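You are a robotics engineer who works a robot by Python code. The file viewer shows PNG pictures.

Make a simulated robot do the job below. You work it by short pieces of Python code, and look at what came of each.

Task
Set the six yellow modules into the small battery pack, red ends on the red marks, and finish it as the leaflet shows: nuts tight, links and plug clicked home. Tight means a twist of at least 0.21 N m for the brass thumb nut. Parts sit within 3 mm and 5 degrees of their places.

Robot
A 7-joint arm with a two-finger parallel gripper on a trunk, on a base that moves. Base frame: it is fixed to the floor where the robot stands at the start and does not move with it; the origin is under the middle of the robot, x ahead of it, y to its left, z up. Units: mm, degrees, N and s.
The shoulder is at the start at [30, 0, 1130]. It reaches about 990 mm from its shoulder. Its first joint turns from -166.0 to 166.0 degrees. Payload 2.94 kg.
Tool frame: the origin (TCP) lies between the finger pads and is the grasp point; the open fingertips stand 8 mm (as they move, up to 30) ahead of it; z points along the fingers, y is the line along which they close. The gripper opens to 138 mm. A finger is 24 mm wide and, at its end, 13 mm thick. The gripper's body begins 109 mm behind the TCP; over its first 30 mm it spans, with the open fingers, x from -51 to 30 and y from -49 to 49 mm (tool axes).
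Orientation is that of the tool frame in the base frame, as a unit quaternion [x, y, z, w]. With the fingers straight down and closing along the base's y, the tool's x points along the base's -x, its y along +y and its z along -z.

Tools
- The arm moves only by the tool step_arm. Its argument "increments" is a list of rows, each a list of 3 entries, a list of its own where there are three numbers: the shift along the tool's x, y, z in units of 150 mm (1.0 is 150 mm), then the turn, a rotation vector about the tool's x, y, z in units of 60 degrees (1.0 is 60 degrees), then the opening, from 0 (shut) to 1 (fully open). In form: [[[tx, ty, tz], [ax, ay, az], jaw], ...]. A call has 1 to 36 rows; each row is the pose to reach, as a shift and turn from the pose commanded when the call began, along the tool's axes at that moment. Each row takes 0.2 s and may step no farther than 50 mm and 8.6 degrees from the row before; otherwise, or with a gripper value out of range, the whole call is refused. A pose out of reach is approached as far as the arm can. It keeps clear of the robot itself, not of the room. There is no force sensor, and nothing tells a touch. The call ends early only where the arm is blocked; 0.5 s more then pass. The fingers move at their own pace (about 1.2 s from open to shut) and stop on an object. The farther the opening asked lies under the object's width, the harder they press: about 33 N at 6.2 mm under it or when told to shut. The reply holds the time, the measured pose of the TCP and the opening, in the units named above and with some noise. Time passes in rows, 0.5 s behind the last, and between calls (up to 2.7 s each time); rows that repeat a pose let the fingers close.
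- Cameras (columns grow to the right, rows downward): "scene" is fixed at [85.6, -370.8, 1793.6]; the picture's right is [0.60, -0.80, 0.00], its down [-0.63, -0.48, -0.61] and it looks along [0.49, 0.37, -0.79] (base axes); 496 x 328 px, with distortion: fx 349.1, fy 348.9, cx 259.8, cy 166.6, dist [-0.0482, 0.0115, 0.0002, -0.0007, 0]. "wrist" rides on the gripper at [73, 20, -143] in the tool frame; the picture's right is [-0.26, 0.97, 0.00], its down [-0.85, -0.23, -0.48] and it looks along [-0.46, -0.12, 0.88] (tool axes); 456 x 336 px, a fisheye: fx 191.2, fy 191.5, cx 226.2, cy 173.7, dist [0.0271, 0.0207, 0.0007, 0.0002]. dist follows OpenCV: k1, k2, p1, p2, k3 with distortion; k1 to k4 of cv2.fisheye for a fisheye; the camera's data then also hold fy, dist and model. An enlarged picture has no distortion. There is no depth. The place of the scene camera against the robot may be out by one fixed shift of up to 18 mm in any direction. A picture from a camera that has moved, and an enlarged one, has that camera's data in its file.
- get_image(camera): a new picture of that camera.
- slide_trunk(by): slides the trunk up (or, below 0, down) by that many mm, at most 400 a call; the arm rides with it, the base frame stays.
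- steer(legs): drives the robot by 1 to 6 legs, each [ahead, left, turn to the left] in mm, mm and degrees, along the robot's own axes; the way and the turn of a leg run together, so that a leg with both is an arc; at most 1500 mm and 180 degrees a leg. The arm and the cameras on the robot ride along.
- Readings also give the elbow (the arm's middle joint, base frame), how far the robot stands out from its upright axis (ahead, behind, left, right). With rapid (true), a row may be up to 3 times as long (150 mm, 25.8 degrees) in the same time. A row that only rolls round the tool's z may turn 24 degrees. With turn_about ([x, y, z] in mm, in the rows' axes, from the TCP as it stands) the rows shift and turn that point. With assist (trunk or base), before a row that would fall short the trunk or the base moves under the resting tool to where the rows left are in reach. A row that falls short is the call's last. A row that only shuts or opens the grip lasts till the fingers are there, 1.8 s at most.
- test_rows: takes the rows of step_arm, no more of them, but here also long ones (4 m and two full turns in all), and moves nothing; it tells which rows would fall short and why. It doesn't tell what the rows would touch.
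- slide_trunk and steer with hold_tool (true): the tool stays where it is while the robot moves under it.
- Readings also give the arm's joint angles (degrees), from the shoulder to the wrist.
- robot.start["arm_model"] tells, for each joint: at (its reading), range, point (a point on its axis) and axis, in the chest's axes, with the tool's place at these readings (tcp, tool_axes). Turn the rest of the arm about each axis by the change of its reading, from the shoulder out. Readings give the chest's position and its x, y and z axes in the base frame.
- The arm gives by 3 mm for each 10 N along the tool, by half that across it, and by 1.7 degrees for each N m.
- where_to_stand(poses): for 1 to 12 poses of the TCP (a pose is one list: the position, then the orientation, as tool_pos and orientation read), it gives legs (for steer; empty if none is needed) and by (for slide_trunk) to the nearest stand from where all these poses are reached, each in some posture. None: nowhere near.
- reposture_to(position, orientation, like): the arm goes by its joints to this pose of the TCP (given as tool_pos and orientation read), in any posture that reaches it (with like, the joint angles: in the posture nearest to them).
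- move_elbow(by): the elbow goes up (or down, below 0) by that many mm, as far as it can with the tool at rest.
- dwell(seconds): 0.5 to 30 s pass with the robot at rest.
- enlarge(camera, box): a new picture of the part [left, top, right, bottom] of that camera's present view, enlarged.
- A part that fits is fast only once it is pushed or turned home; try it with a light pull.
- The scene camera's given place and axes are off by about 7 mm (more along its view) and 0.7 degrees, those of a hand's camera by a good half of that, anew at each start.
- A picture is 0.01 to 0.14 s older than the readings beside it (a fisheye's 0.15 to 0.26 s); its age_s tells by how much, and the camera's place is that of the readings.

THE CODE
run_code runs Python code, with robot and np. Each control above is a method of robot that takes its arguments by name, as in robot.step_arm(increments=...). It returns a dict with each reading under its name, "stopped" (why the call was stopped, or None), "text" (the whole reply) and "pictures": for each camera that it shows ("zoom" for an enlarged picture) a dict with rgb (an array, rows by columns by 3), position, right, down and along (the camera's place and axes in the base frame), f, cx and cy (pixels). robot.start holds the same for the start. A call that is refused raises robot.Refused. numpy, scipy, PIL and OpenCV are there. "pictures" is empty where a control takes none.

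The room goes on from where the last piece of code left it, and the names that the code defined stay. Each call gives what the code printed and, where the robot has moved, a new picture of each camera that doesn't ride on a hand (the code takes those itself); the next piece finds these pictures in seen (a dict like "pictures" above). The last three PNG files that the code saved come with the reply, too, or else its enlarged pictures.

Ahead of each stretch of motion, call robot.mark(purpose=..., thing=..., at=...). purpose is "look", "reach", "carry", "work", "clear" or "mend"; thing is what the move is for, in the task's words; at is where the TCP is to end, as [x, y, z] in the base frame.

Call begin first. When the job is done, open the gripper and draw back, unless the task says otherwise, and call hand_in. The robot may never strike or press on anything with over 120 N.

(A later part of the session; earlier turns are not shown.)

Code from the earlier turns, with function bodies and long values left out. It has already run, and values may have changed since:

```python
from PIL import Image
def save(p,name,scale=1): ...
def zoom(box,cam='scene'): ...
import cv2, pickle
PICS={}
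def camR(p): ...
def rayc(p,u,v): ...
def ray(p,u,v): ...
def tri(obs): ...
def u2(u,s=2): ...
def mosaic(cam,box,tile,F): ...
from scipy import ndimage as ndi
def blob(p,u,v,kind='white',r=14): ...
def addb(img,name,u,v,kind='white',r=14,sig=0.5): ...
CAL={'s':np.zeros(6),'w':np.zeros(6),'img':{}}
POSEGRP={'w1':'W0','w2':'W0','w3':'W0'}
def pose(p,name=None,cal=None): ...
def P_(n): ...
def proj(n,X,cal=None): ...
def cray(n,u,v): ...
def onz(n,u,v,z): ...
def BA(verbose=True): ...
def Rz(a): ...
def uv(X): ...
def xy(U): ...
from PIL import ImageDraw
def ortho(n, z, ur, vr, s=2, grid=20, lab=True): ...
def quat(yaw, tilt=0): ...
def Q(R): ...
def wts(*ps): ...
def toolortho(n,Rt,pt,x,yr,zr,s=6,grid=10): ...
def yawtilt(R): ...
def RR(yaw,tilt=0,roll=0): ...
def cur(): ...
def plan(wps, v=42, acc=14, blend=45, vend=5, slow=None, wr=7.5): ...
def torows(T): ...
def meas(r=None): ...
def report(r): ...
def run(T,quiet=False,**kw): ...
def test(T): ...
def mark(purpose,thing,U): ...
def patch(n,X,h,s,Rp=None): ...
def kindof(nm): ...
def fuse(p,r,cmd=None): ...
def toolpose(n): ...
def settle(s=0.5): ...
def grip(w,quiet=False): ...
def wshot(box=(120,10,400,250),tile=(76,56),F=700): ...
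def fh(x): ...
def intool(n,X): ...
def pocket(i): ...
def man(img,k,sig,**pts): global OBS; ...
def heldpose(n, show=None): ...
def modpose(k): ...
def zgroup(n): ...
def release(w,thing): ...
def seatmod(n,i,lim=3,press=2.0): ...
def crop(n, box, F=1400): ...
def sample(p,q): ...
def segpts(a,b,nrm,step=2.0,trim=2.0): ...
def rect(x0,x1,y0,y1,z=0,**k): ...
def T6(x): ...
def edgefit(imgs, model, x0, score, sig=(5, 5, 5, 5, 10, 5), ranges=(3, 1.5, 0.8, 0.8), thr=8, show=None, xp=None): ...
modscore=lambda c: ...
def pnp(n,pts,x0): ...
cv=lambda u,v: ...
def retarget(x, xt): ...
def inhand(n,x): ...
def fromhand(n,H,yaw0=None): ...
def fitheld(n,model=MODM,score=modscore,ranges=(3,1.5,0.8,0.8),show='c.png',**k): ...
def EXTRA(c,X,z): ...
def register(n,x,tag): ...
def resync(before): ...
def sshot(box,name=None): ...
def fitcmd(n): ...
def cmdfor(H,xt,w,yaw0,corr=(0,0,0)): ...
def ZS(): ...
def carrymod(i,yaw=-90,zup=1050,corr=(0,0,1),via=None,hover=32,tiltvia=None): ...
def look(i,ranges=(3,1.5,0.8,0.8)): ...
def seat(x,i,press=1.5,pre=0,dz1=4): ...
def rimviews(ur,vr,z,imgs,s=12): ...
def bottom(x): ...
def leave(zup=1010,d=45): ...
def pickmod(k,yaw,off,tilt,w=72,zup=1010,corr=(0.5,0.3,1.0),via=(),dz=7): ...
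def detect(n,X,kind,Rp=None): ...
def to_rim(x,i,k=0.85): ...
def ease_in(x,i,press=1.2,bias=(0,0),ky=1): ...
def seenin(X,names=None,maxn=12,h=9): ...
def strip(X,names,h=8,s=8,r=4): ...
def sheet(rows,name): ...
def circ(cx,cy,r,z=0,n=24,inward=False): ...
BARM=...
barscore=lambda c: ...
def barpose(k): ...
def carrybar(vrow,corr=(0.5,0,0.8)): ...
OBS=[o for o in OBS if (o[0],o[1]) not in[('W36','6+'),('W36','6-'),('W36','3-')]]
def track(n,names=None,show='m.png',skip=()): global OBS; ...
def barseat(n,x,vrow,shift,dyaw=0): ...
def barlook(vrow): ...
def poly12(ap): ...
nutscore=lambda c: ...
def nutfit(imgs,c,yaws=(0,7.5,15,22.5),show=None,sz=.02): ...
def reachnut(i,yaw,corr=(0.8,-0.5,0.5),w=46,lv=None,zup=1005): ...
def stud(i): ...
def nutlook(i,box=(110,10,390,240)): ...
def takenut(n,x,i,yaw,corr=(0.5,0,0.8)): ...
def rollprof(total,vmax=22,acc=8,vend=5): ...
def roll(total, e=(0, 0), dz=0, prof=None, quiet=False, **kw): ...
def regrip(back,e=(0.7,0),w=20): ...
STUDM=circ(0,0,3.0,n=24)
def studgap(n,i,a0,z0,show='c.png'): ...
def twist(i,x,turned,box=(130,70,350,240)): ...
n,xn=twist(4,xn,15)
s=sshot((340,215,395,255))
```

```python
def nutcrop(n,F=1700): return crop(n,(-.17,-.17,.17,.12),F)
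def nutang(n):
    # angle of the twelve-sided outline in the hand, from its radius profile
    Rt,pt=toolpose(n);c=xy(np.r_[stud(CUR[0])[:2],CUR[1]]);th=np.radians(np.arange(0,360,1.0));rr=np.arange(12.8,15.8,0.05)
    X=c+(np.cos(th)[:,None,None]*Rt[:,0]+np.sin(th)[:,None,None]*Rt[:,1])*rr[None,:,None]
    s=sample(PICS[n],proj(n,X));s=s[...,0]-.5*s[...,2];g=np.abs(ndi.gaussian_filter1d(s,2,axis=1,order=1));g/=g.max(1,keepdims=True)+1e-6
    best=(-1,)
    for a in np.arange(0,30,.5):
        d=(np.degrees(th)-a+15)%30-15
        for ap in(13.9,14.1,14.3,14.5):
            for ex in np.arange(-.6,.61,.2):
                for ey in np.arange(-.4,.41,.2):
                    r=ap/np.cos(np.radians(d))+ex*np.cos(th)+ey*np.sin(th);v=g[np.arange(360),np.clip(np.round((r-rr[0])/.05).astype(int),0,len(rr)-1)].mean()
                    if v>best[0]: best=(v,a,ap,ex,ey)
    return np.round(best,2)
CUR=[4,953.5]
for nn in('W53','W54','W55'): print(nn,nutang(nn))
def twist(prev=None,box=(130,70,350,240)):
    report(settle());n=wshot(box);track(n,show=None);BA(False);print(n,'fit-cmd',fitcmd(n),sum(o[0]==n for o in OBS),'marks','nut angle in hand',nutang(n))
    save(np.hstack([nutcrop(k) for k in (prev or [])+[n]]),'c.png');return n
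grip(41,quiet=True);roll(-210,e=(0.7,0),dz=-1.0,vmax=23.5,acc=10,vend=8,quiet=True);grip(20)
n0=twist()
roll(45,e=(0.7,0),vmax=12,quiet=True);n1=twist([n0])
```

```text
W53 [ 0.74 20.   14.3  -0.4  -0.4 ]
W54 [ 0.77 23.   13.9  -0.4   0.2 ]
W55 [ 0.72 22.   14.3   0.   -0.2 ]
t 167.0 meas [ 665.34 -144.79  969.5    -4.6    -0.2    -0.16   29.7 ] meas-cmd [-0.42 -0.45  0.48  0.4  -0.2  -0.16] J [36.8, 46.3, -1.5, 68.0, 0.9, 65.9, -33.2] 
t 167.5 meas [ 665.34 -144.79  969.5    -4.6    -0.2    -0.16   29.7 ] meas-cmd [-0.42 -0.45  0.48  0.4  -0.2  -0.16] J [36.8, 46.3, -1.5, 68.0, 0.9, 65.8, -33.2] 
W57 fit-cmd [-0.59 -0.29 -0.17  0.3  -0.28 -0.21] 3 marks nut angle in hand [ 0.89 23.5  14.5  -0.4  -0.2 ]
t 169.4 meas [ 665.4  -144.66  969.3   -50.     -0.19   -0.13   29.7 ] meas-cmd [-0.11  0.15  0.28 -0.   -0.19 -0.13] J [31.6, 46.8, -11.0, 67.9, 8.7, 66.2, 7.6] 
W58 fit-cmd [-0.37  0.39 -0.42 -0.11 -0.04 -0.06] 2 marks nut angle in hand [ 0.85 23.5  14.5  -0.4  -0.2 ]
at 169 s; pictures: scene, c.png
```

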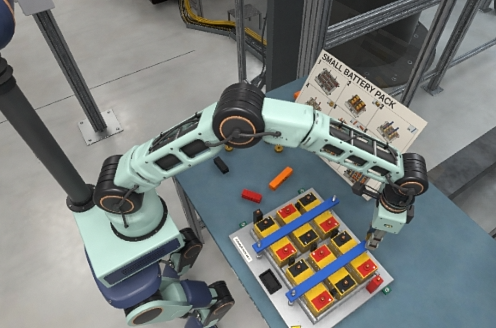

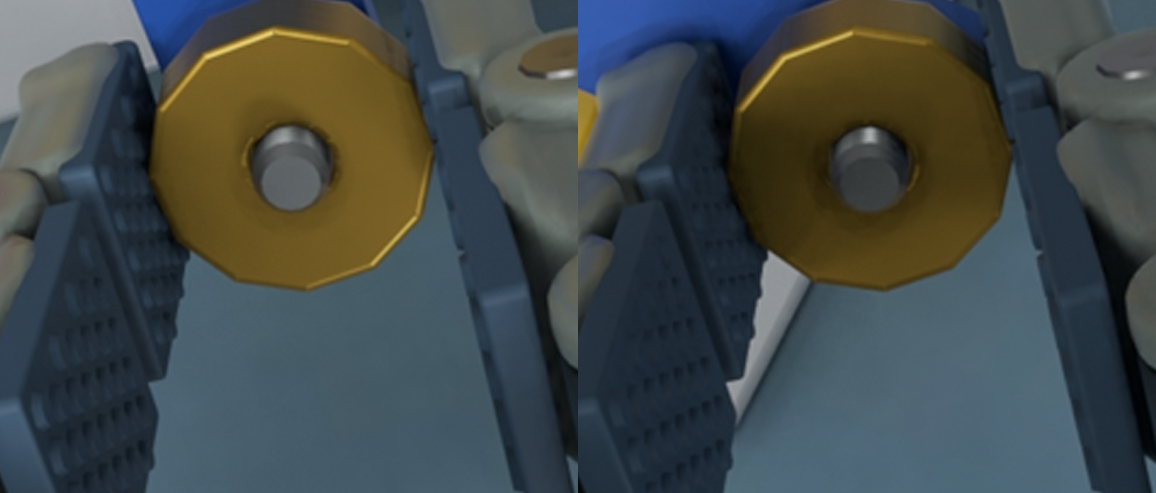

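```python
roll(45,e=(0.5,0),vmax=12,quiet=True);n2=twist([n1])
```

```text
t 171.2 meas [ 665.5  -144.62  969.2   -94.86   -0.      0.     29.7 ] meas-cmd [0.35 0.3  0.18 0.14 0.   0.  ] J [26.5, 47.8, -20.4, 67.9, 16.3, 67.1, 48.2] 
W59 fit-cmd [ 0.29  0.65 -0.43  0.01 -0.05 -0.02] 4 marks nut angle in hand [ 0.83 23.5  14.1  -0.4  -0.4 ]
at 171 s; pictures: scene, c.png
```

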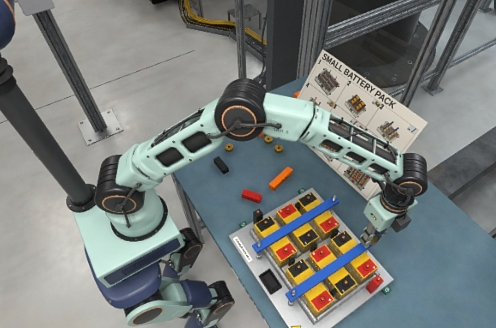

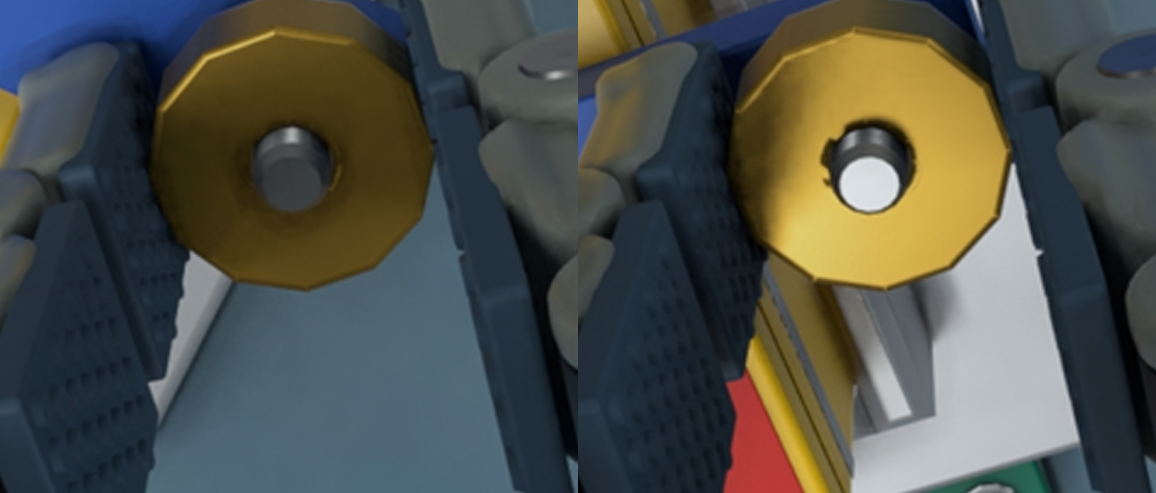

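```python
roll(45,e=(0.3,0),vmax=12,quiet=True);n3=twist([n2])
s=sshot((280,215,385,315));save(PICS[s],'b.png')
```

```text
t 173.0 meas [ 666.35 -144.63  968.   -139.83   -0.34    0.06   29.7 ] meas-cmd [ 1.41  0.18 -1.02  0.17 -0.34  0.06] J [21.9, 49.4, -29.4, 68.1, 23.9, 68.3, 88.8] 
W60 fit-cmd [ 0.86  0.34 -0.65  0.11 -0.23 -0.09] 4 marks nut angle in hand [ 0.83 23.5  13.9  -0.2   0.  ]
at 173 s; pictures: scene, c.png, b.png
```

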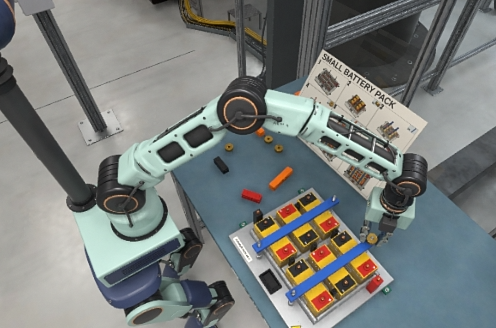

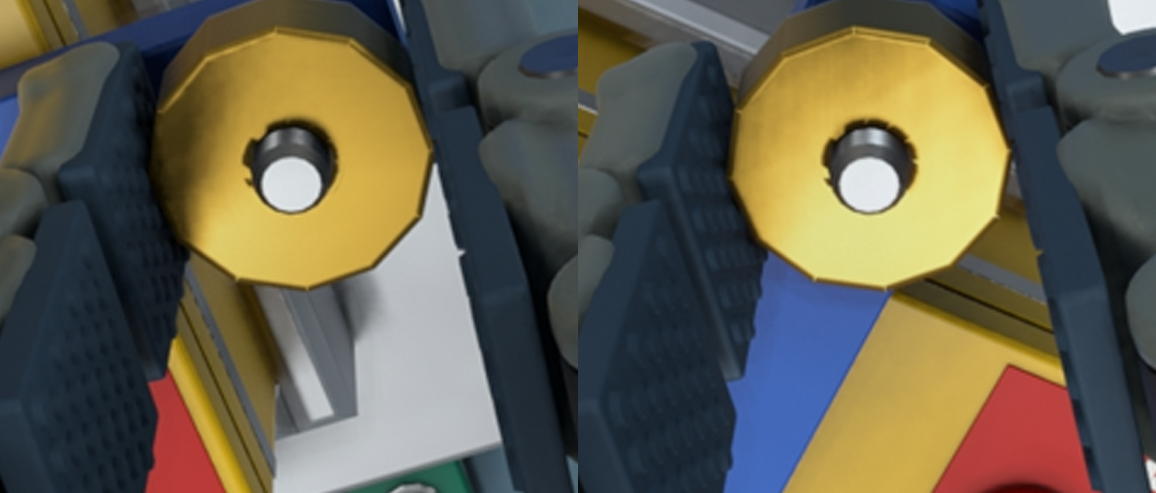

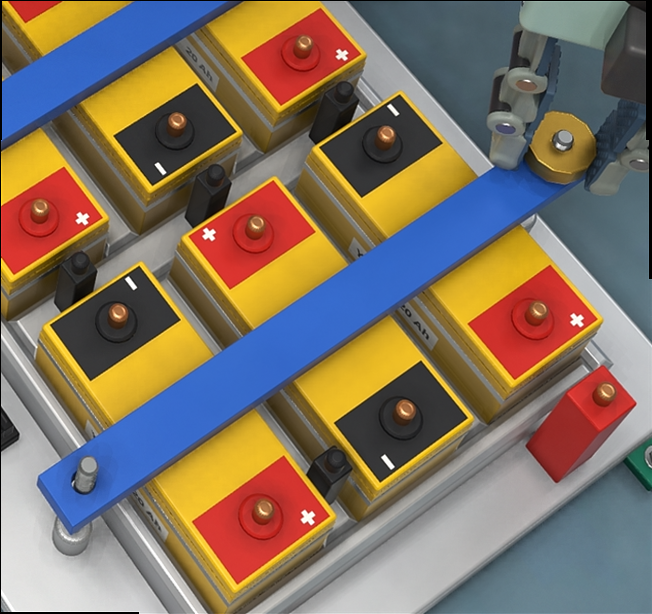

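```python
print([k for k in PICS if k[0]=='S'][-8:],s)
for ss in('S141',s):
    print(ss,edgefit([ss],BARM,[537.4,-145.5,937.3,0.22,0,0],barscore,sig=(.01,.01,5,.01,5,.01)))
st=stud(2);a=[patch(k,xy(np.r_[st[:2],937.3]),30,8)[0] for k in('S141',s)]
st=stud(4);b=[patch(k,xy(np.r_[st[:2],937.3]),30,8)[0] for k in('S141',s)]
save(np.vstack([np.hstack(a),np.hstack(b)]),'a.png')
```

```text
['S133', 'S137', 'S139', 'S141', 'S143', 'S145', 'S156', 'S161'] S161
S141 (array([ 537.4 , -145.5 ,  937.94,    0.23,    0.13,   -0.  ]), [198], 0.3291926580447649)
S161 (array([ 537.4 , -145.5 ,  935.26,    0.22,    0.16,   -0.  ]), [169], 0.2190884084187)
at 173 s; pictures: a.png
```

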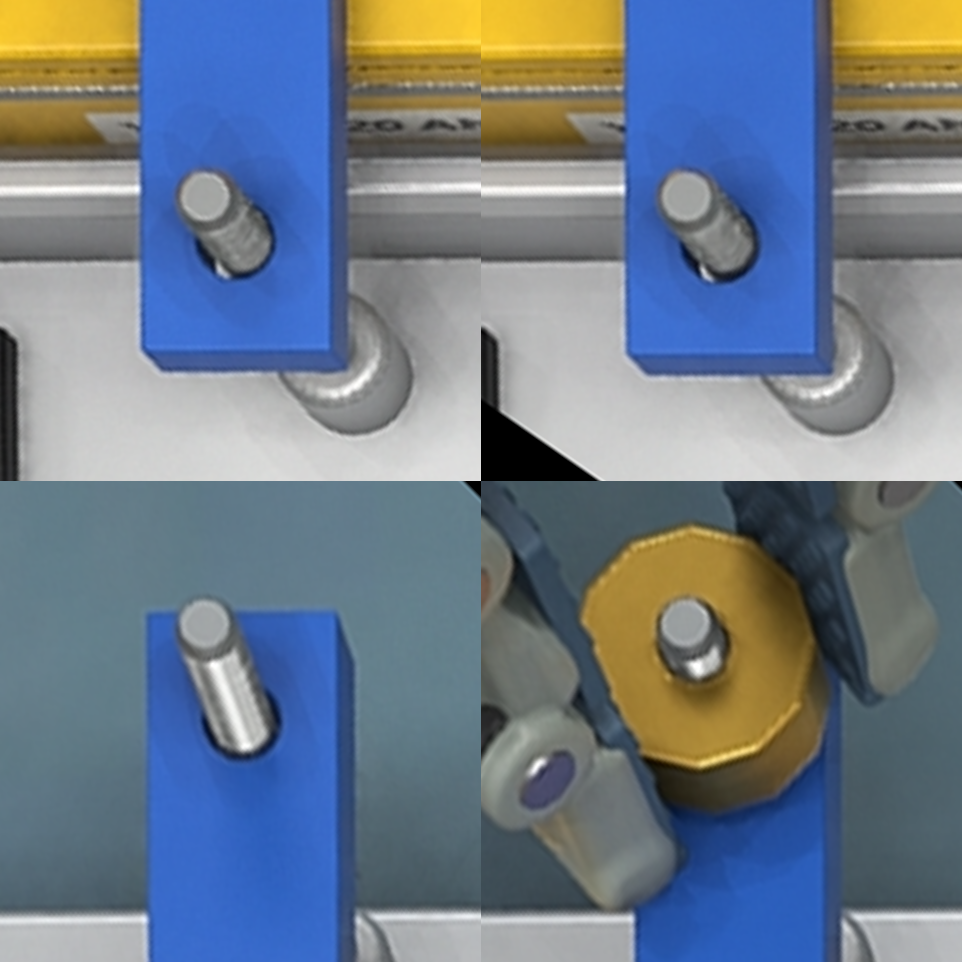

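```python
roll(45,e=(0.3,0),vmax=12,quiet=True);n4=twist([n3])
```

```text
t 174.8 meas [ 666.2  -144.8   967.9  -184.6    -0.42   -0.21   29.7 ] meas-cmd [ 1.32 -0.2  -1.12  0.4  -0.42 -0.21] J [17.5, 51.4, -38.1, 68.5, 31.2, 69.7, 129.7] 
W62 fit-cmd [ 0.87 -0.04 -0.85  0.24 -0.28 -0.07] 1 marks nut angle in hand [ 0.86 23.5  13.9   0.    0.  ]
at 175 s; pictures: scene, c.png
```

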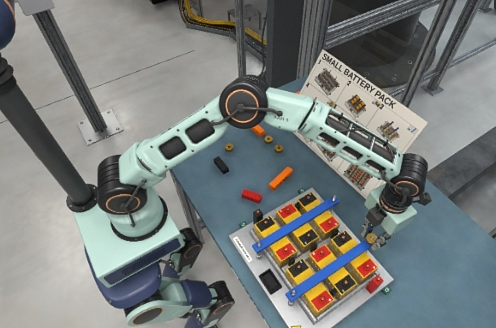

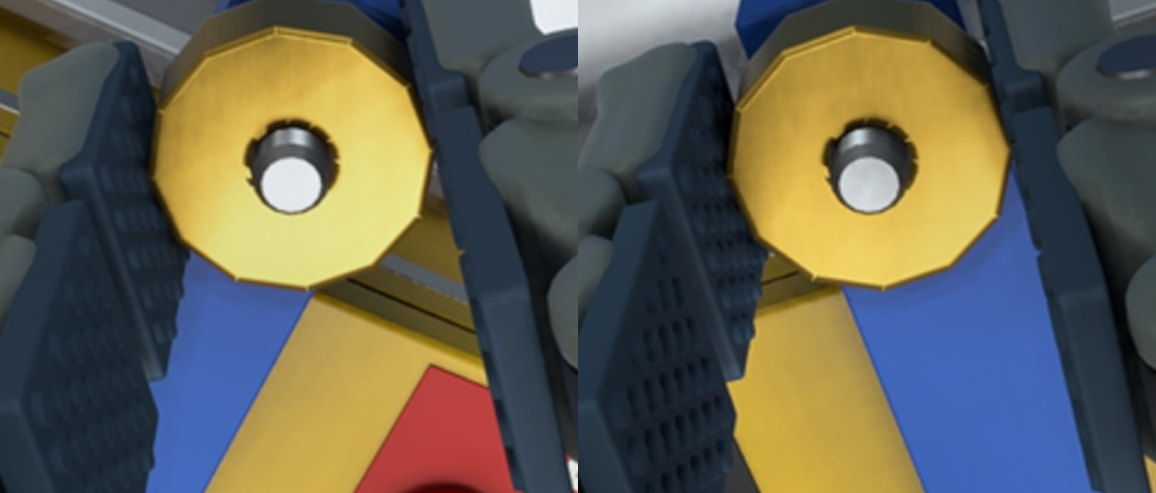

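```python
roll(30,e=(0.3,0),vmax=10,quiet=True);n5=twist([n4],box=(110,70,350,240))
```

```text
t 176.4 meas [ 666.2  -144.8   967.8  -214.88   -0.2    -0.11   29.7 ] meas-cmd [ 1.27 -0.34 -1.22  0.12 -0.2  -0.11] J [14.9, 53.1, -43.7, 68.5, 35.9, 71.3, 157.6] 
W63 fit-cmd [ 0.72 -0.21 -1.07  0.06 -0.22 -0.1 ] 4 marks nut angle in hand [ 0.78 24.5  14.1   0.2  -0.4 ]
at 176 s; pictures: scene, c.png
```

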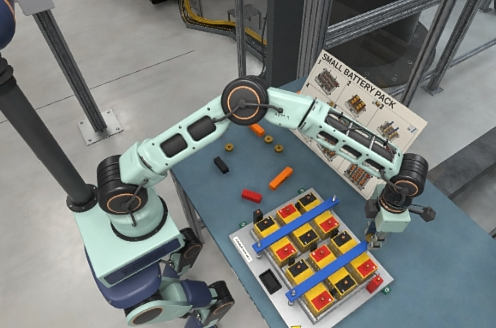

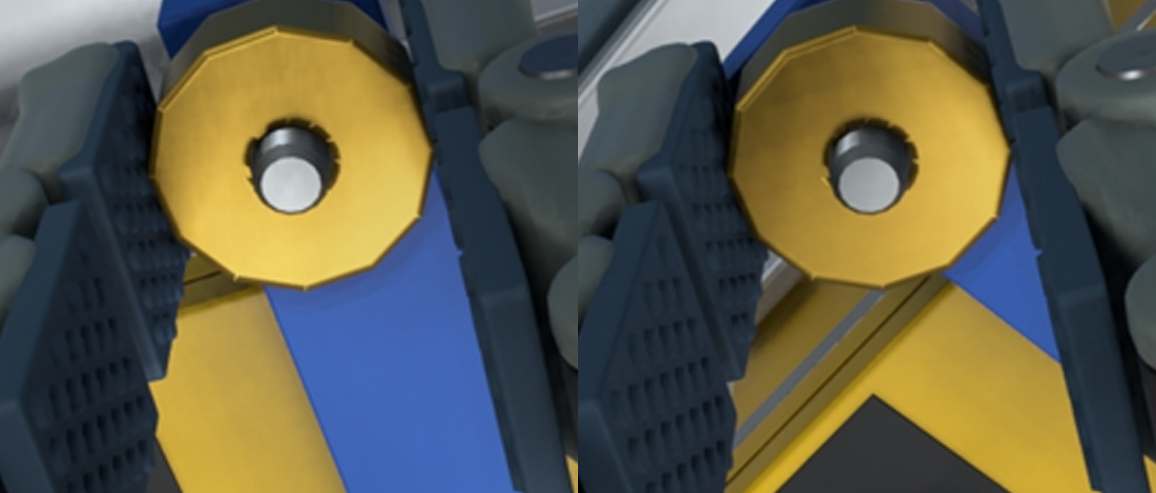

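```python
def proud(n,i=4,show=None):
    st=stud(i);best=None
    for sg in(1,-1):
        xs,k,e=edgefit([n],STUDM,np.r_[st,0,0,0],lambda c:sg*c[...,2],sig=(5,5,.001,.01,.01,.01),ranges=(1.0,.6,.5),thr=4)
        sc=(k[0]>=20,-e)
        if best is None or sc>best[0]: best=(sc,xs,k,e)
    xs=best[1];p=PICS[n];q=proj(n,xy(xs[:3]));return rayc(p,*q)[:2]*1700,best[2],round(best[3],2)
for nn in('W51','W52','W53','W54','W55','W57','W58','W59','W60','W62','W63'): print(nn,proud(nn),uv(toolpose(nn)[1]),PICS[nn]['meas'][:4])
save(np.vstack([np.hstack([crop(k,(-.1,-.16,.1,.02),2400) for k in ks]) for ks in(('W51','W52','W53','W54'),('W57','W59','W62','W63'))]),'a.png')
```

```text
W51 (array([  -0.95, -137.34]), [24], 0.14) [ 665.05 -143.81  973.75] [ 665.45 -143.9   974.1   120.03]
W52 (array([  -1.38, -133.  ]), [24], 0.06) [ 664.41 -144.68  972.34] [ 664.25 -145.29  971.8  -179.92]
W53 (array([  -0.78, -115.83]), [24], 0.08) [ 664.83 -144.31  968.47] [ 665.22 -143.55  968.4  -199.88]
W54 (array([  -1.31, -113.7 ]), [24], 0.07) [ 664.39 -144.28  966.99] [ 664.33 -144.62  967.3  -200.35]
W55 (array([  -1.38, -113.4 ]), [24], 0.06) [ 664.59 -144.05  967.41] [ 664.45 -144.36  967.2  -214.88]
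numpy/_core/fromnumeric.py:3860: RuntimeWarning: Mean of empty slice.
  return _methods._mean(a, axis=axis, dtype=dtype,
numpy/_core/_methods.py:144: RuntimeWarning: invalid value encountered in scalar divide
  ret = ret.dtype.type(ret / rcount)
W57 (array([   1.57, -105.97]), [24], 0.05) [ 665.17 -144.66  968.85] [ 665.34 -144.79  969.5    -4.6 ]
W58 (array([   1.99, -105.02]), [5], 0.03) [ 665.14 -144.44  968.59] [ 665.4  -144.66  969.3   -50.  ]
W59 (array([   1.97, -105.07]), [24], 0.06) [ 665.45 -144.27  968.58] [ 665.5  -144.62  969.2   -94.86]
W60 (array([   1.84, -104.81]), [24], 0.08) [ 665.83 -144.47  968.36] [ 666.35 -144.63  968.   -139.83]
W62 (array([   1.65, -104.83]), [24], 0.04) [ 665.77 -144.64  968.15] [ 666.2 -144.8  967.9 -184.6]
W63 (array([   1.56, -104.49]), [24], 0.08) [ 665.65 -144.66  967.95] [ 666.2  -144.8   967.8  -214.88]
at 176 s; pictures: a.png
```

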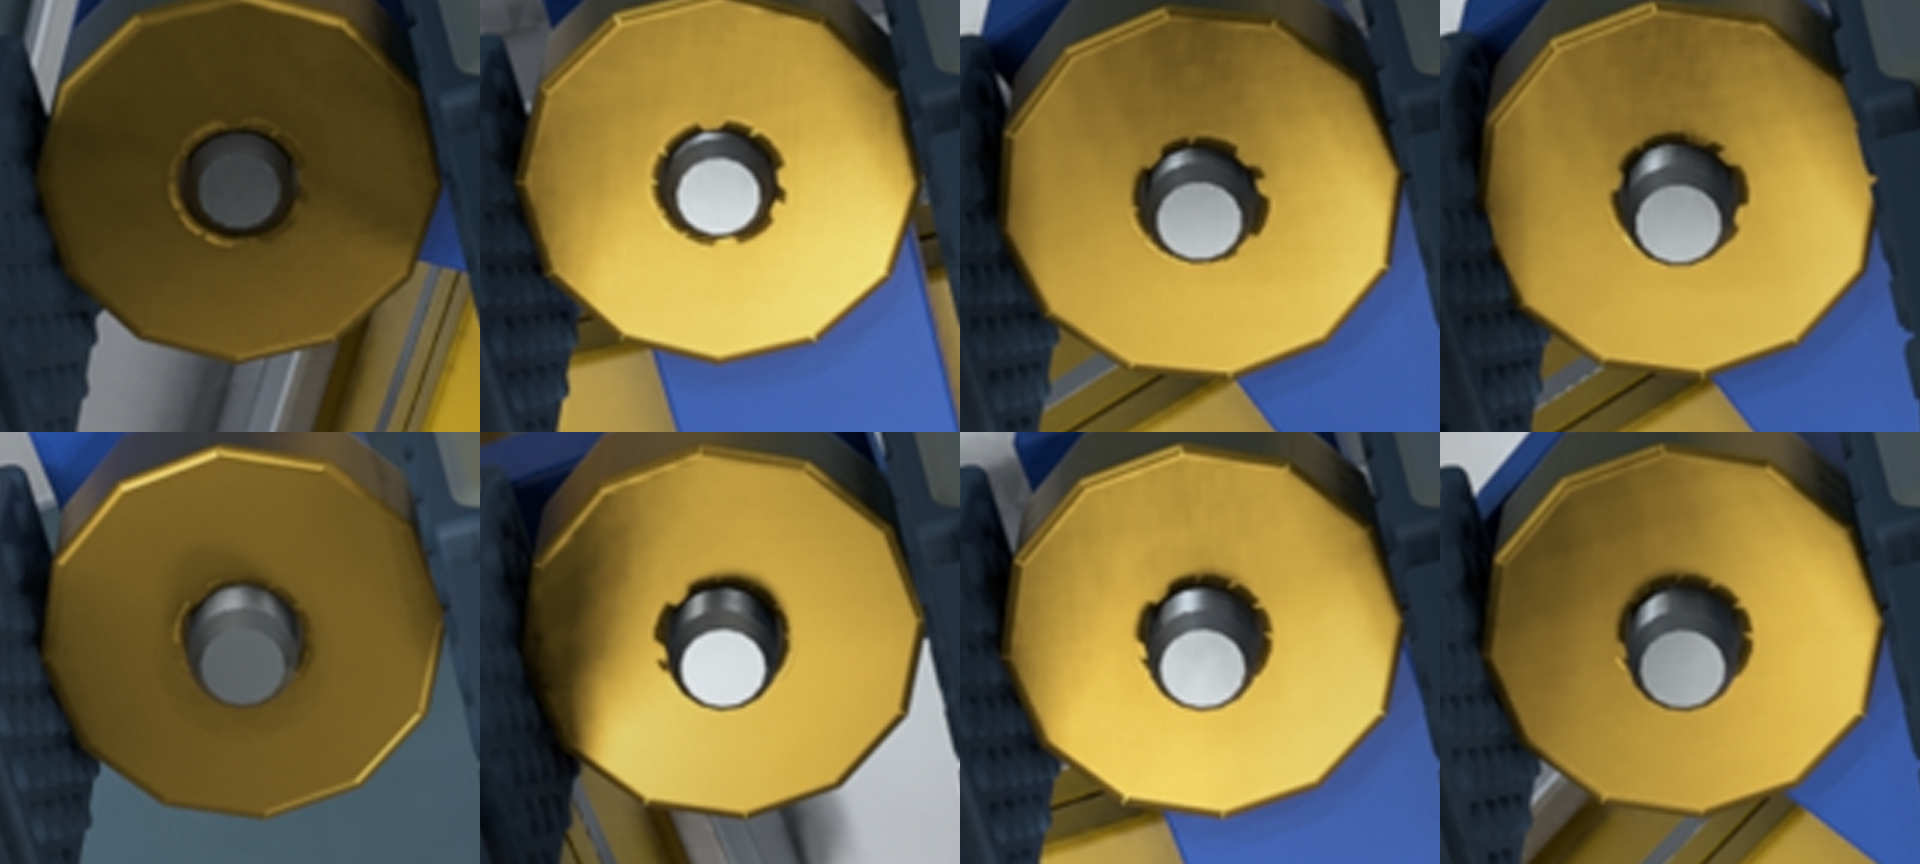

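```python
q=cur();print(q)
grip(41,quiet=True);roll(-240,e=(0.3,0),dz=0.3,vmax=23.5,acc=10,vend=8,quiet=True);grip(20)
n0=twist(box=(110,70,350,240));print(proud(n0))
roll(50,e=(0.3,0),vmax=12);n1=twist([n0],box=(110,70,350,240));print(proud(n1))
```

```text
[ 664.93 -144.45  969.02 -215.     -0.      0.     20.  ]
t 181.0 meas [ 666.3  -145.08  968.4    25.28   -0.22    0.13   27.4 ] meas-cmd [ 0.86 -0.58 -0.32  0.28 -0.22  0.13] J [39.9, 46.5, 3.8, 67.9, -3.1, 65.8, -60.9] 
t 181.5 meas [ 666.3  -145.08  968.4    25.28   -0.11    0.12   27.4 ] meas-cmd [ 0.86 -0.58 -0.32  0.28 -0.11  0.12] J [39.9, 46.5, 3.8, 67.9, -3.1, 65.8, -60.9] 
W64 fit-cmd [-0.33 -0.41 -0.35  0.2  -0.14  0.02] 3 marks nut angle in hand [ 0.82 23.   14.3  -0.2   0.  ]
(array([   2.72, -102.91]), [24], 0.05)
t 182.9 meas [ 666.29 -144.76  968.2   -24.88   -0.15    0.06   27.4 ] meas-cmd [ 0.85 -0.01 -0.52  0.12 -0.15  0.06] J [34.0, 46.6, -6.8, 68.0, 5.5, 65.9, -15.7] 
t 183.4 meas [ 666.2  -144.8   968.2   -24.78   -0.15    0.06   27.4 ] meas-cmd [ 0.75 -0.04 -0.52  0.22 -0.15  0.06] J [34.0, 46.6, -6.8, 68.0, 5.5, 65.9, -15.8] 
W65 fit-cmd [-0.43  0.16 -0.39  0.14 -0.09  0.2 ] 2 marks nut angle in hand [ 0.8 23.  14.3  0.   0. ]
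(array([   3.9 , -103.04]), [1], 0.0)
at 183 s; pictures: scene, c.png
```

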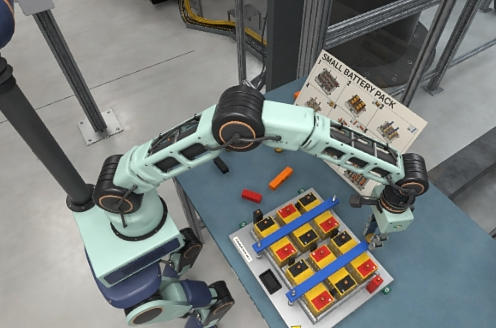

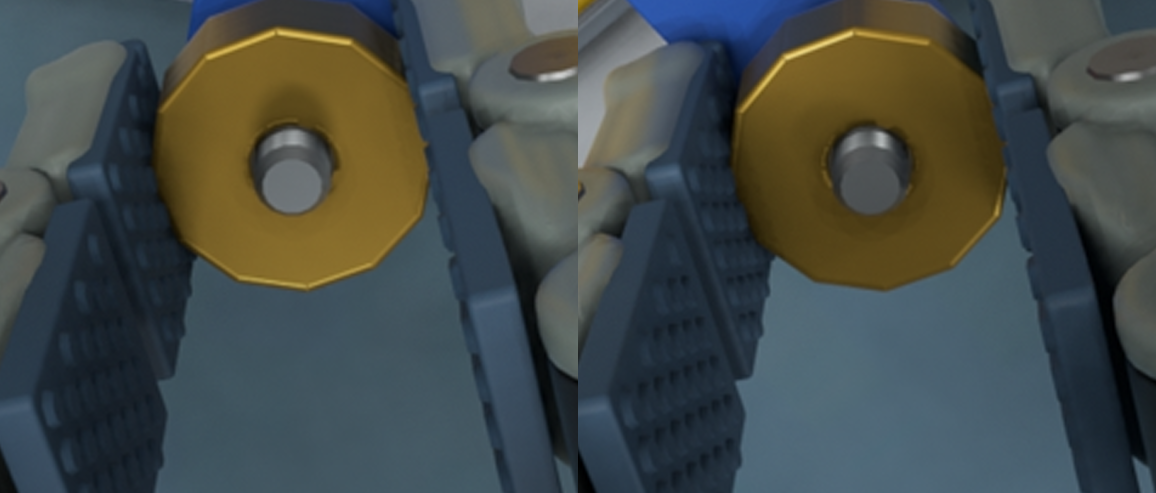

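```python
roll(70,e=(0.3,0),vmax=14);n2=twist([n1],box=(110,70,350,240));print(proud(n2))
```

```text
t 184.9 meas [ 666.54 -144.56  968.    -94.61   -0.      0.     27.4 ] meas-cmd [ 1.39  0.36 -0.72  0.39  0.    0.  ] J [26.0, 47.8, -21.3, 68.4, 17.3, 66.7, 47.4] 
t 185.4 meas [ 666.54 -144.56  968.    -94.86   -0.03    0.16   27.4 ] meas-cmd [ 1.39  0.36 -0.72  0.14 -0.03  0.16] J [26.0, 47.8, -21.4, 68.4, 17.3, 66.7, 47.5] 
W66 fit-cmd [ 0.3   0.72 -0.79  0.11 -0.05  0.14] 5 marks nut angle in hand [ 0.81 23.   13.9   0.   -0.2 ]
(array([   2.85, -101.53]), [24], 0.06)
at 185 s; pictures: scene, c.png
```

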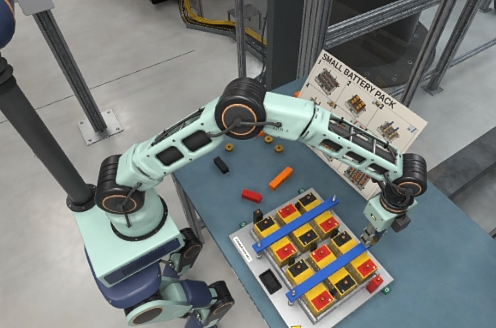

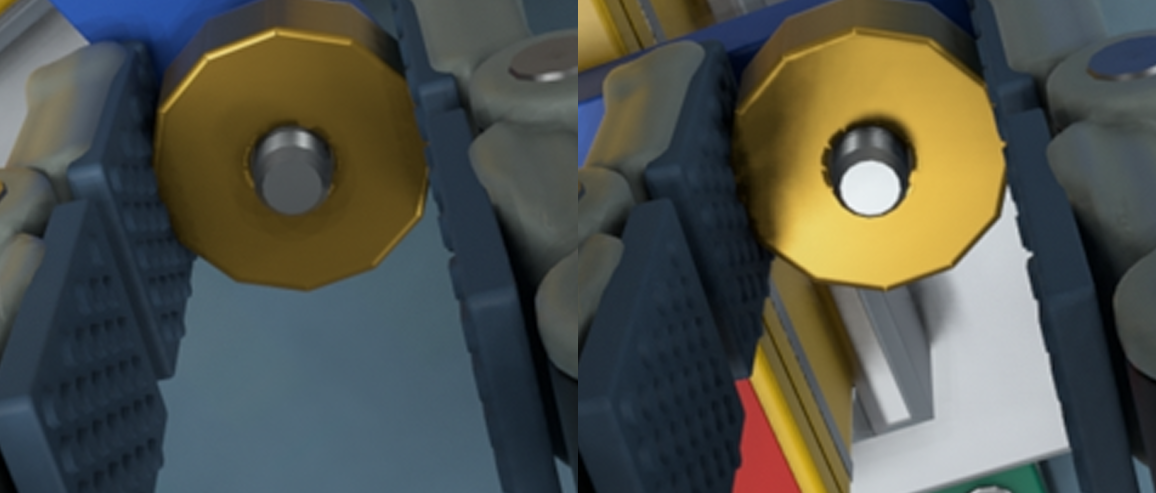

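```python
roll(70,e=(0.3,0),vmax=14);n3=twist([n2],box=(110,70,350,240));print(proud(n3))
```

```text
t 186.9 meas [ 665.82 -143.76  967.8  -165.15   -0.12    0.11   27.4 ] meas-cmd [ 0.94  0.94 -0.92 -0.15 -0.12  0.11] J [18.7, 50.7, -35.4, 68.5, 28.8, 69.0, 111.4] 
t 187.4 meas [ 665.82 -143.76  967.8  -165.15   -0.12    0.11   27.4 ] meas-cmd [ 0.94  0.94 -0.92 -0.15 -0.12  0.11] J [18.7, 50.8, -35.4, 68.5, 28.8, 69.0, 111.5] 
W67 fit-cmd [ 1.11  0.26 -0.95 -0.17 -0.14  0.1 ] 3 marks nut angle in hand [ 0.82 23.   13.9   0.2   0.  ]
(array([   2.75, -100.59]), [24], 0.08)
at 187 s; pictures: scene, c.png
```

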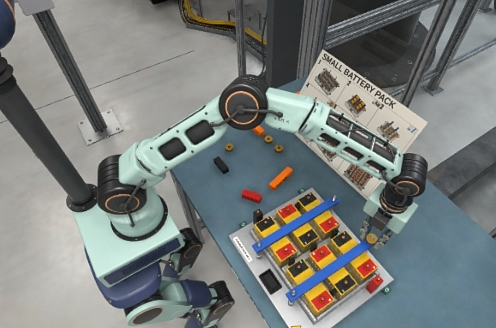

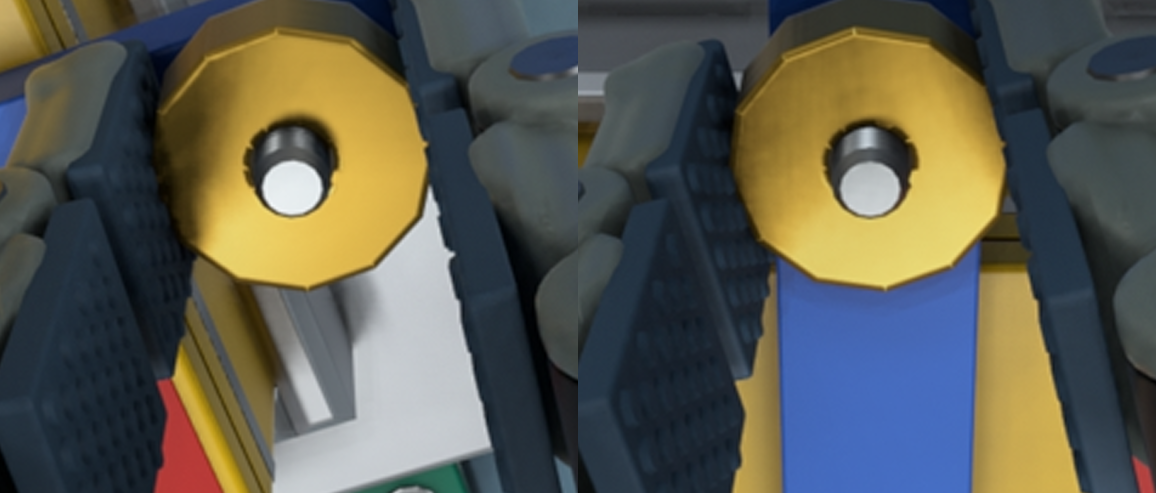

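```python
roll(50,e=(0.3,0),vmax=12);n4=twist([n3],box=(110,70,350,240));print(proud(n4))
```

```text
t 188.7 meas [ 665.83 -144.08  967.7  -214.88   -0.36   -0.06   27.4 ] meas-cmd [ 0.9   0.37 -1.02  0.12 -0.36 -0.06] J [14.4, 53.6, -44.6, 68.5, 36.7, 71.4, 157.2] 
t 189.2 meas [ 665.83 -144.08  967.7  -214.88   -0.36   -0.06   27.4 ] meas-cmd [ 0.9   0.37 -1.02  0.12 -0.36 -0.06] J [14.4, 53.6, -44.6, 68.6, 36.7, 71.4, 157.2] 
W68 fit-cmd [ 0.92 -0.32 -1.33  0.08 -0.21  0.  ] 3 marks nut angle in hand [ 0.73 23.5  13.9   0.2   0.2 ]
(array([  2.44, -99.84]), [24], 0.08)
at 189 s; pictures: scene, c.png
```

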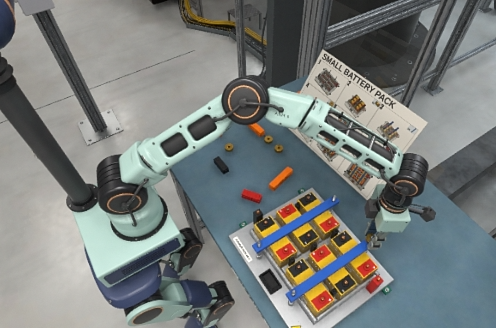

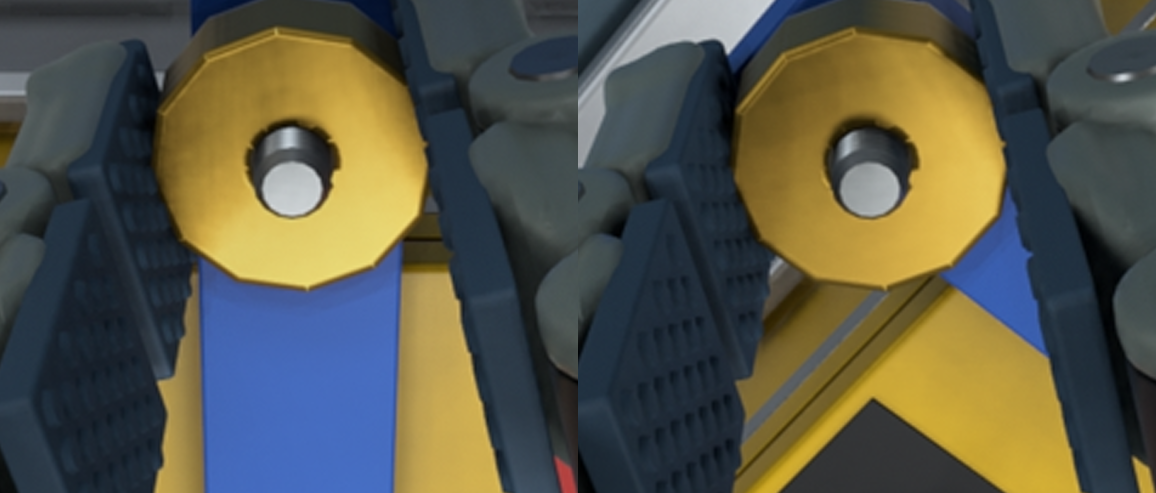

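```python
s2=sshot((280,215,385,315));nw=wshot((150,120,300,262),F=1000);track(nw,show=None);POSEGRP[nw]=n4;CAL['img'].pop(nw,None)
st=stud(2);a=[patch(k,xy(np.r_[st[:2],937.3]),30,8)[0] for k in('S141','S161',s2)]
st=stud(4);b=[patch(k,xy(np.r_[st[:2],937.3]),30,8)[0] for k in('S141','S161',s2)]
save(np.vstack([np.hstack(a),np.hstack(b)]),'a.png')
for nn,a0 in(('W51',59.3),('W57',-5-23.5),('W64',25-23),('W66',-95-23),('W68',-215-23)):
    print(nn,edgefit([nn],poly12(14.25),np.r_[st[:2],954 if nn!='W51' else 958,a0,0,0],nutscore,sig=(.003,.003,10,.01,.003,.003),ranges=(1.5,1,.8,.8),thr=5))
def side(n,c,ang,h=(915,965),w=25,s=14,off=0):
    # vertical section through c, facing the direction ang
    d=np.array([np.cos(np.radians(ang)),np.sin(np.radians(ang)),0]);t=np.array([-d[1],d[0],0]);A,Z=np.meshgrid(np.arange(-w,w,1/s),np.arange(h[1],h[0],-1/s))
    q=proj(n,xy(np.r_[c[:2],0]+d*off+A[...,None]*t+Z[...,None]*np.array([0,0,1.]))).astype(np.float32)
    im=Image.fromarray(cv2.remap(P_(n)[0]['rgb'],q[...,0],q[...,1],cv2.INTER_CUBIC));dr=ImageDraw.Draw(im,'RGBA')
    for z in range(int(np.ceil(h[0]/5)*5),int(h[1]),5): y=(h[1]-z)*s;dr.line([0,y,im.width,y],fill=(255,255,255,80));dr.text((2,y-11),str(z),fill=(0,255,255,255))
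    return np.array(im)
save(np.hstack([side('W67',st,0,off=14),side('W62',st,0,off=14),side('W52',st,0,off=14)]),'b.png')
```

```text
W51 (array([ 665.48, -144.62,  957.72,   59.3 ,   -0.  ,    0.  ]), [60], 0.36221674099689344)
W57 (array([ 665.48, -144.62,  954.65,  -28.5 ,   -0.  ,    0.  ]), [60], 0.37773594811805866)
W64 (array([ 665.48, -144.62,  953.77,    2.  ,   -0.  ,    0.  ]), [59], 0.41660247735897415)
W66 (array([ 665.48, -144.62,  952.8 , -118.  ,    0.  ,   -0.  ]), [59], 0.5826159957667771)
W68 (array([ 665.48, -144.62,  952.21, -238.  ,    0.  ,    0.  ]), [58], 0.5614625988642186)
at 189 s; pictures: a.png
```

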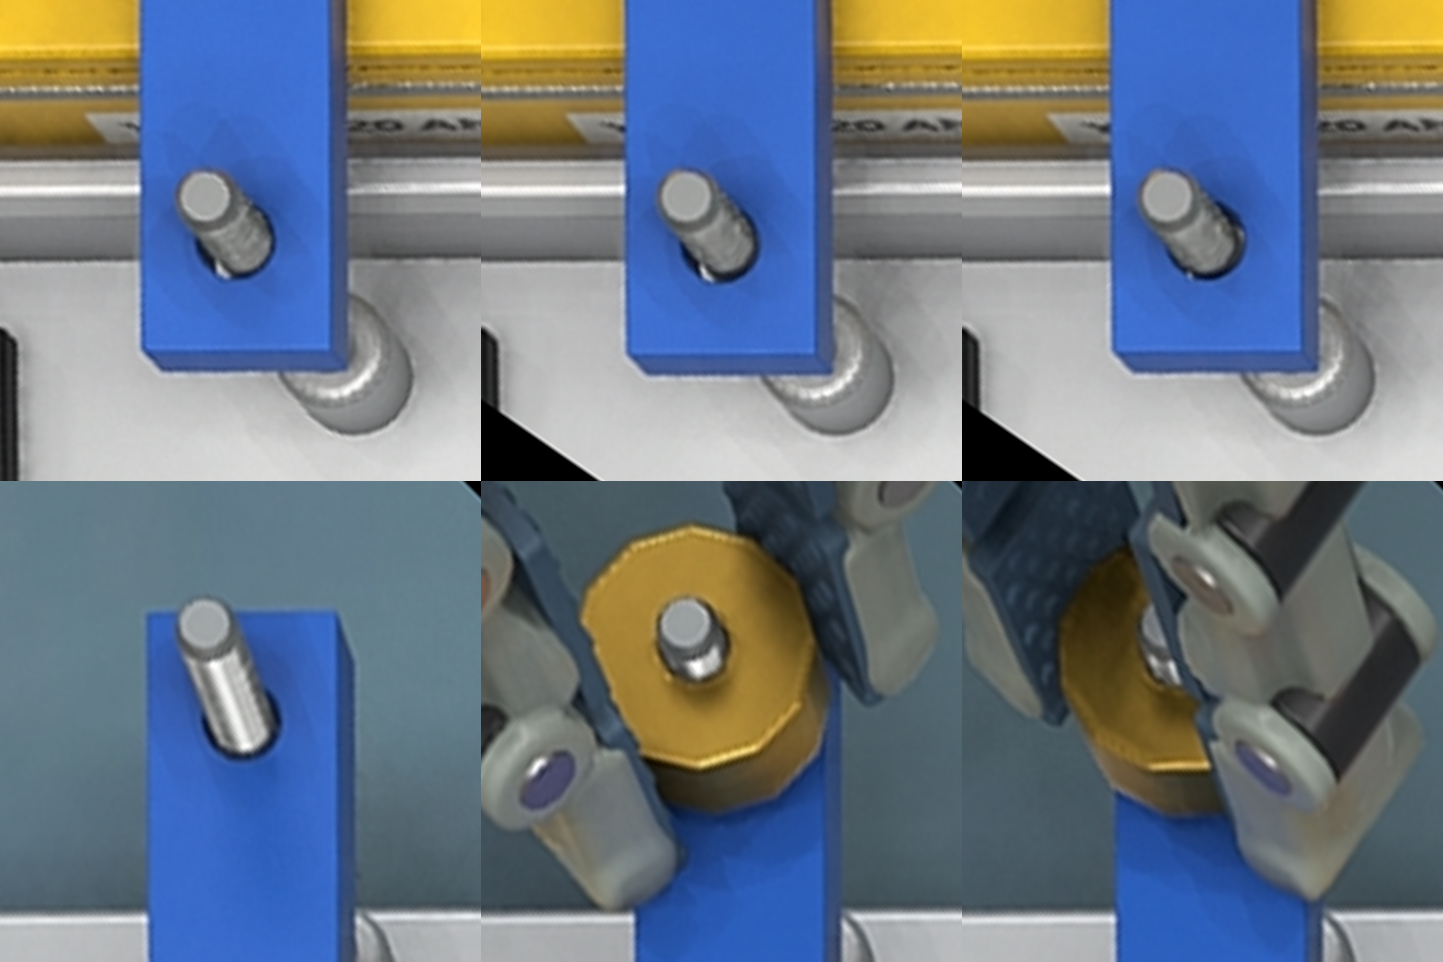

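```python
OBS=[o for o in OBS if o[0]!=nw]
grip(41,quiet=True);roll(-180,e=(0.3,0),dz=-0.3,vmax=23.5,acc=10,vend=8,quiet=True);grip(20)
n0=twist(box=(110,70,350,240));print(proud(n0))
roll(40,e=(0.3,0),vmax=10);n1=twist([n0],box=(110,70,350,240));print(proud(n1))
```

```text
t 193.6 meas [ 665.56 -144.81  967.7   -34.52    0.05   -0.1    27.6 ] meas-cmd [ 0.15 -0.02 -1.32  0.48  0.05 -0.1 ] J [33.4, 46.4, -7.8, 68.4, 6.2, 65.5, -6.3] 
t 194.1 meas [ 665.56 -144.81  967.7   -34.52    0.05   -0.1    27.6 ] meas-cmd [ 0.15 -0.02 -1.32  0.48  0.05 -0.1 ] J [33.3, 46.4, -7.8, 68.4, 6.1, 65.5, -6.3] 
W71 fit-cmd [-0.11  0.1  -0.82  0.34  0.17  0.01] 2 marks nut angle in hand [ 0.77 22.   14.3   0.2   0.  ]
(array([   1.72, -105.03]), [4], 0.06)
t 195.5 meas [ 665.66 -144.78  967.6   -74.89    0.09   -0.24   27.6 ] meas-cmd [ 0.41  0.14 -1.42  0.11  0.09 -0.24] J [28.6, 47.3, -16.3, 68.2, 12.9, 66.3, 30.2] 
t 196.0 meas [ 665.66 -144.78  967.6   -74.89    0.09   -0.24   27.6 ] meas-cmd [ 0.41  0.14 -1.42  0.11  0.09 -0.24] J [28.6, 47.3, -16.3, 68.2, 12.9, 66.3, 30.2] 
W72 fit-cmd [ 0.26  0.38 -0.97 -0.06  0.02 -0.17] 2 marks nut angle in hand [ 0.73 23.   13.9   0.4  -0.2 ]
(array([   1.38, -104.65]), [24], 0.1)
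at 196 s; pictures: scene, c.png
```

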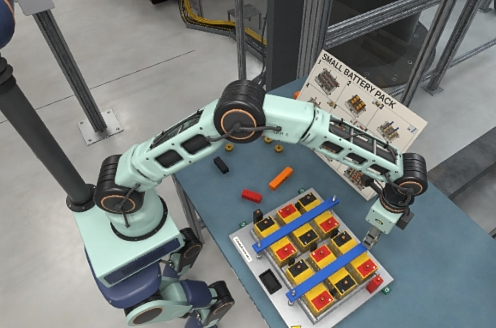

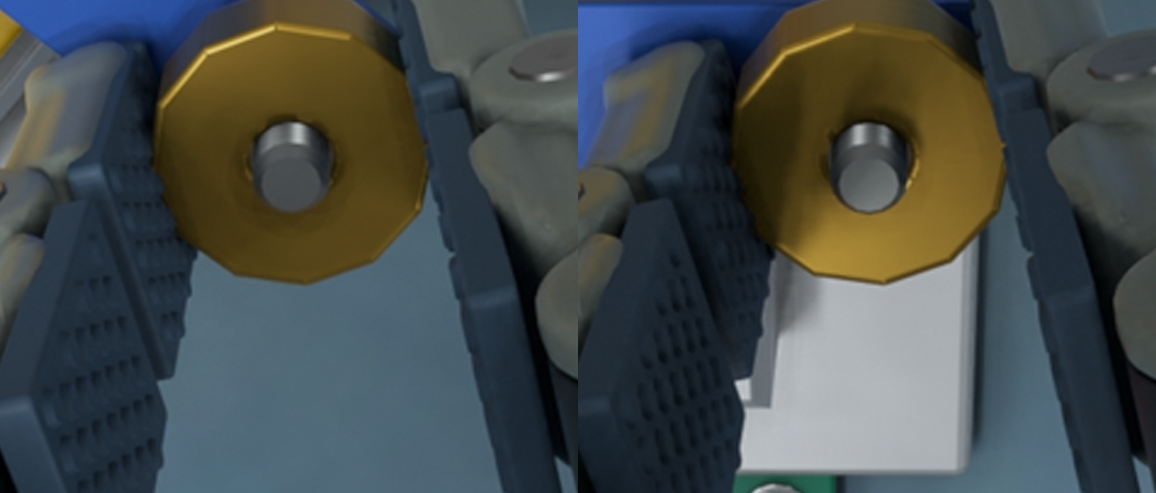

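```python
s3=sshot((280,215,385,315))
st=stud(2);a=[patch(k,xy(np.r_[st[:2],937.3]),22,10)[0] for k in('S141','S161',s2,s3)]
st=stud(4);b=[patch(k,xy(np.r_[st[:2],937.3]),22,10)[0] for k in('S141','S161',s2,s3)]
save(np.vstack([np.hstack(a),np.hstack(b)]),'a.png');save(PICS[s3],'b.png',1.5)
```

```text
at 196 s; pictures: a.png, b.png
```

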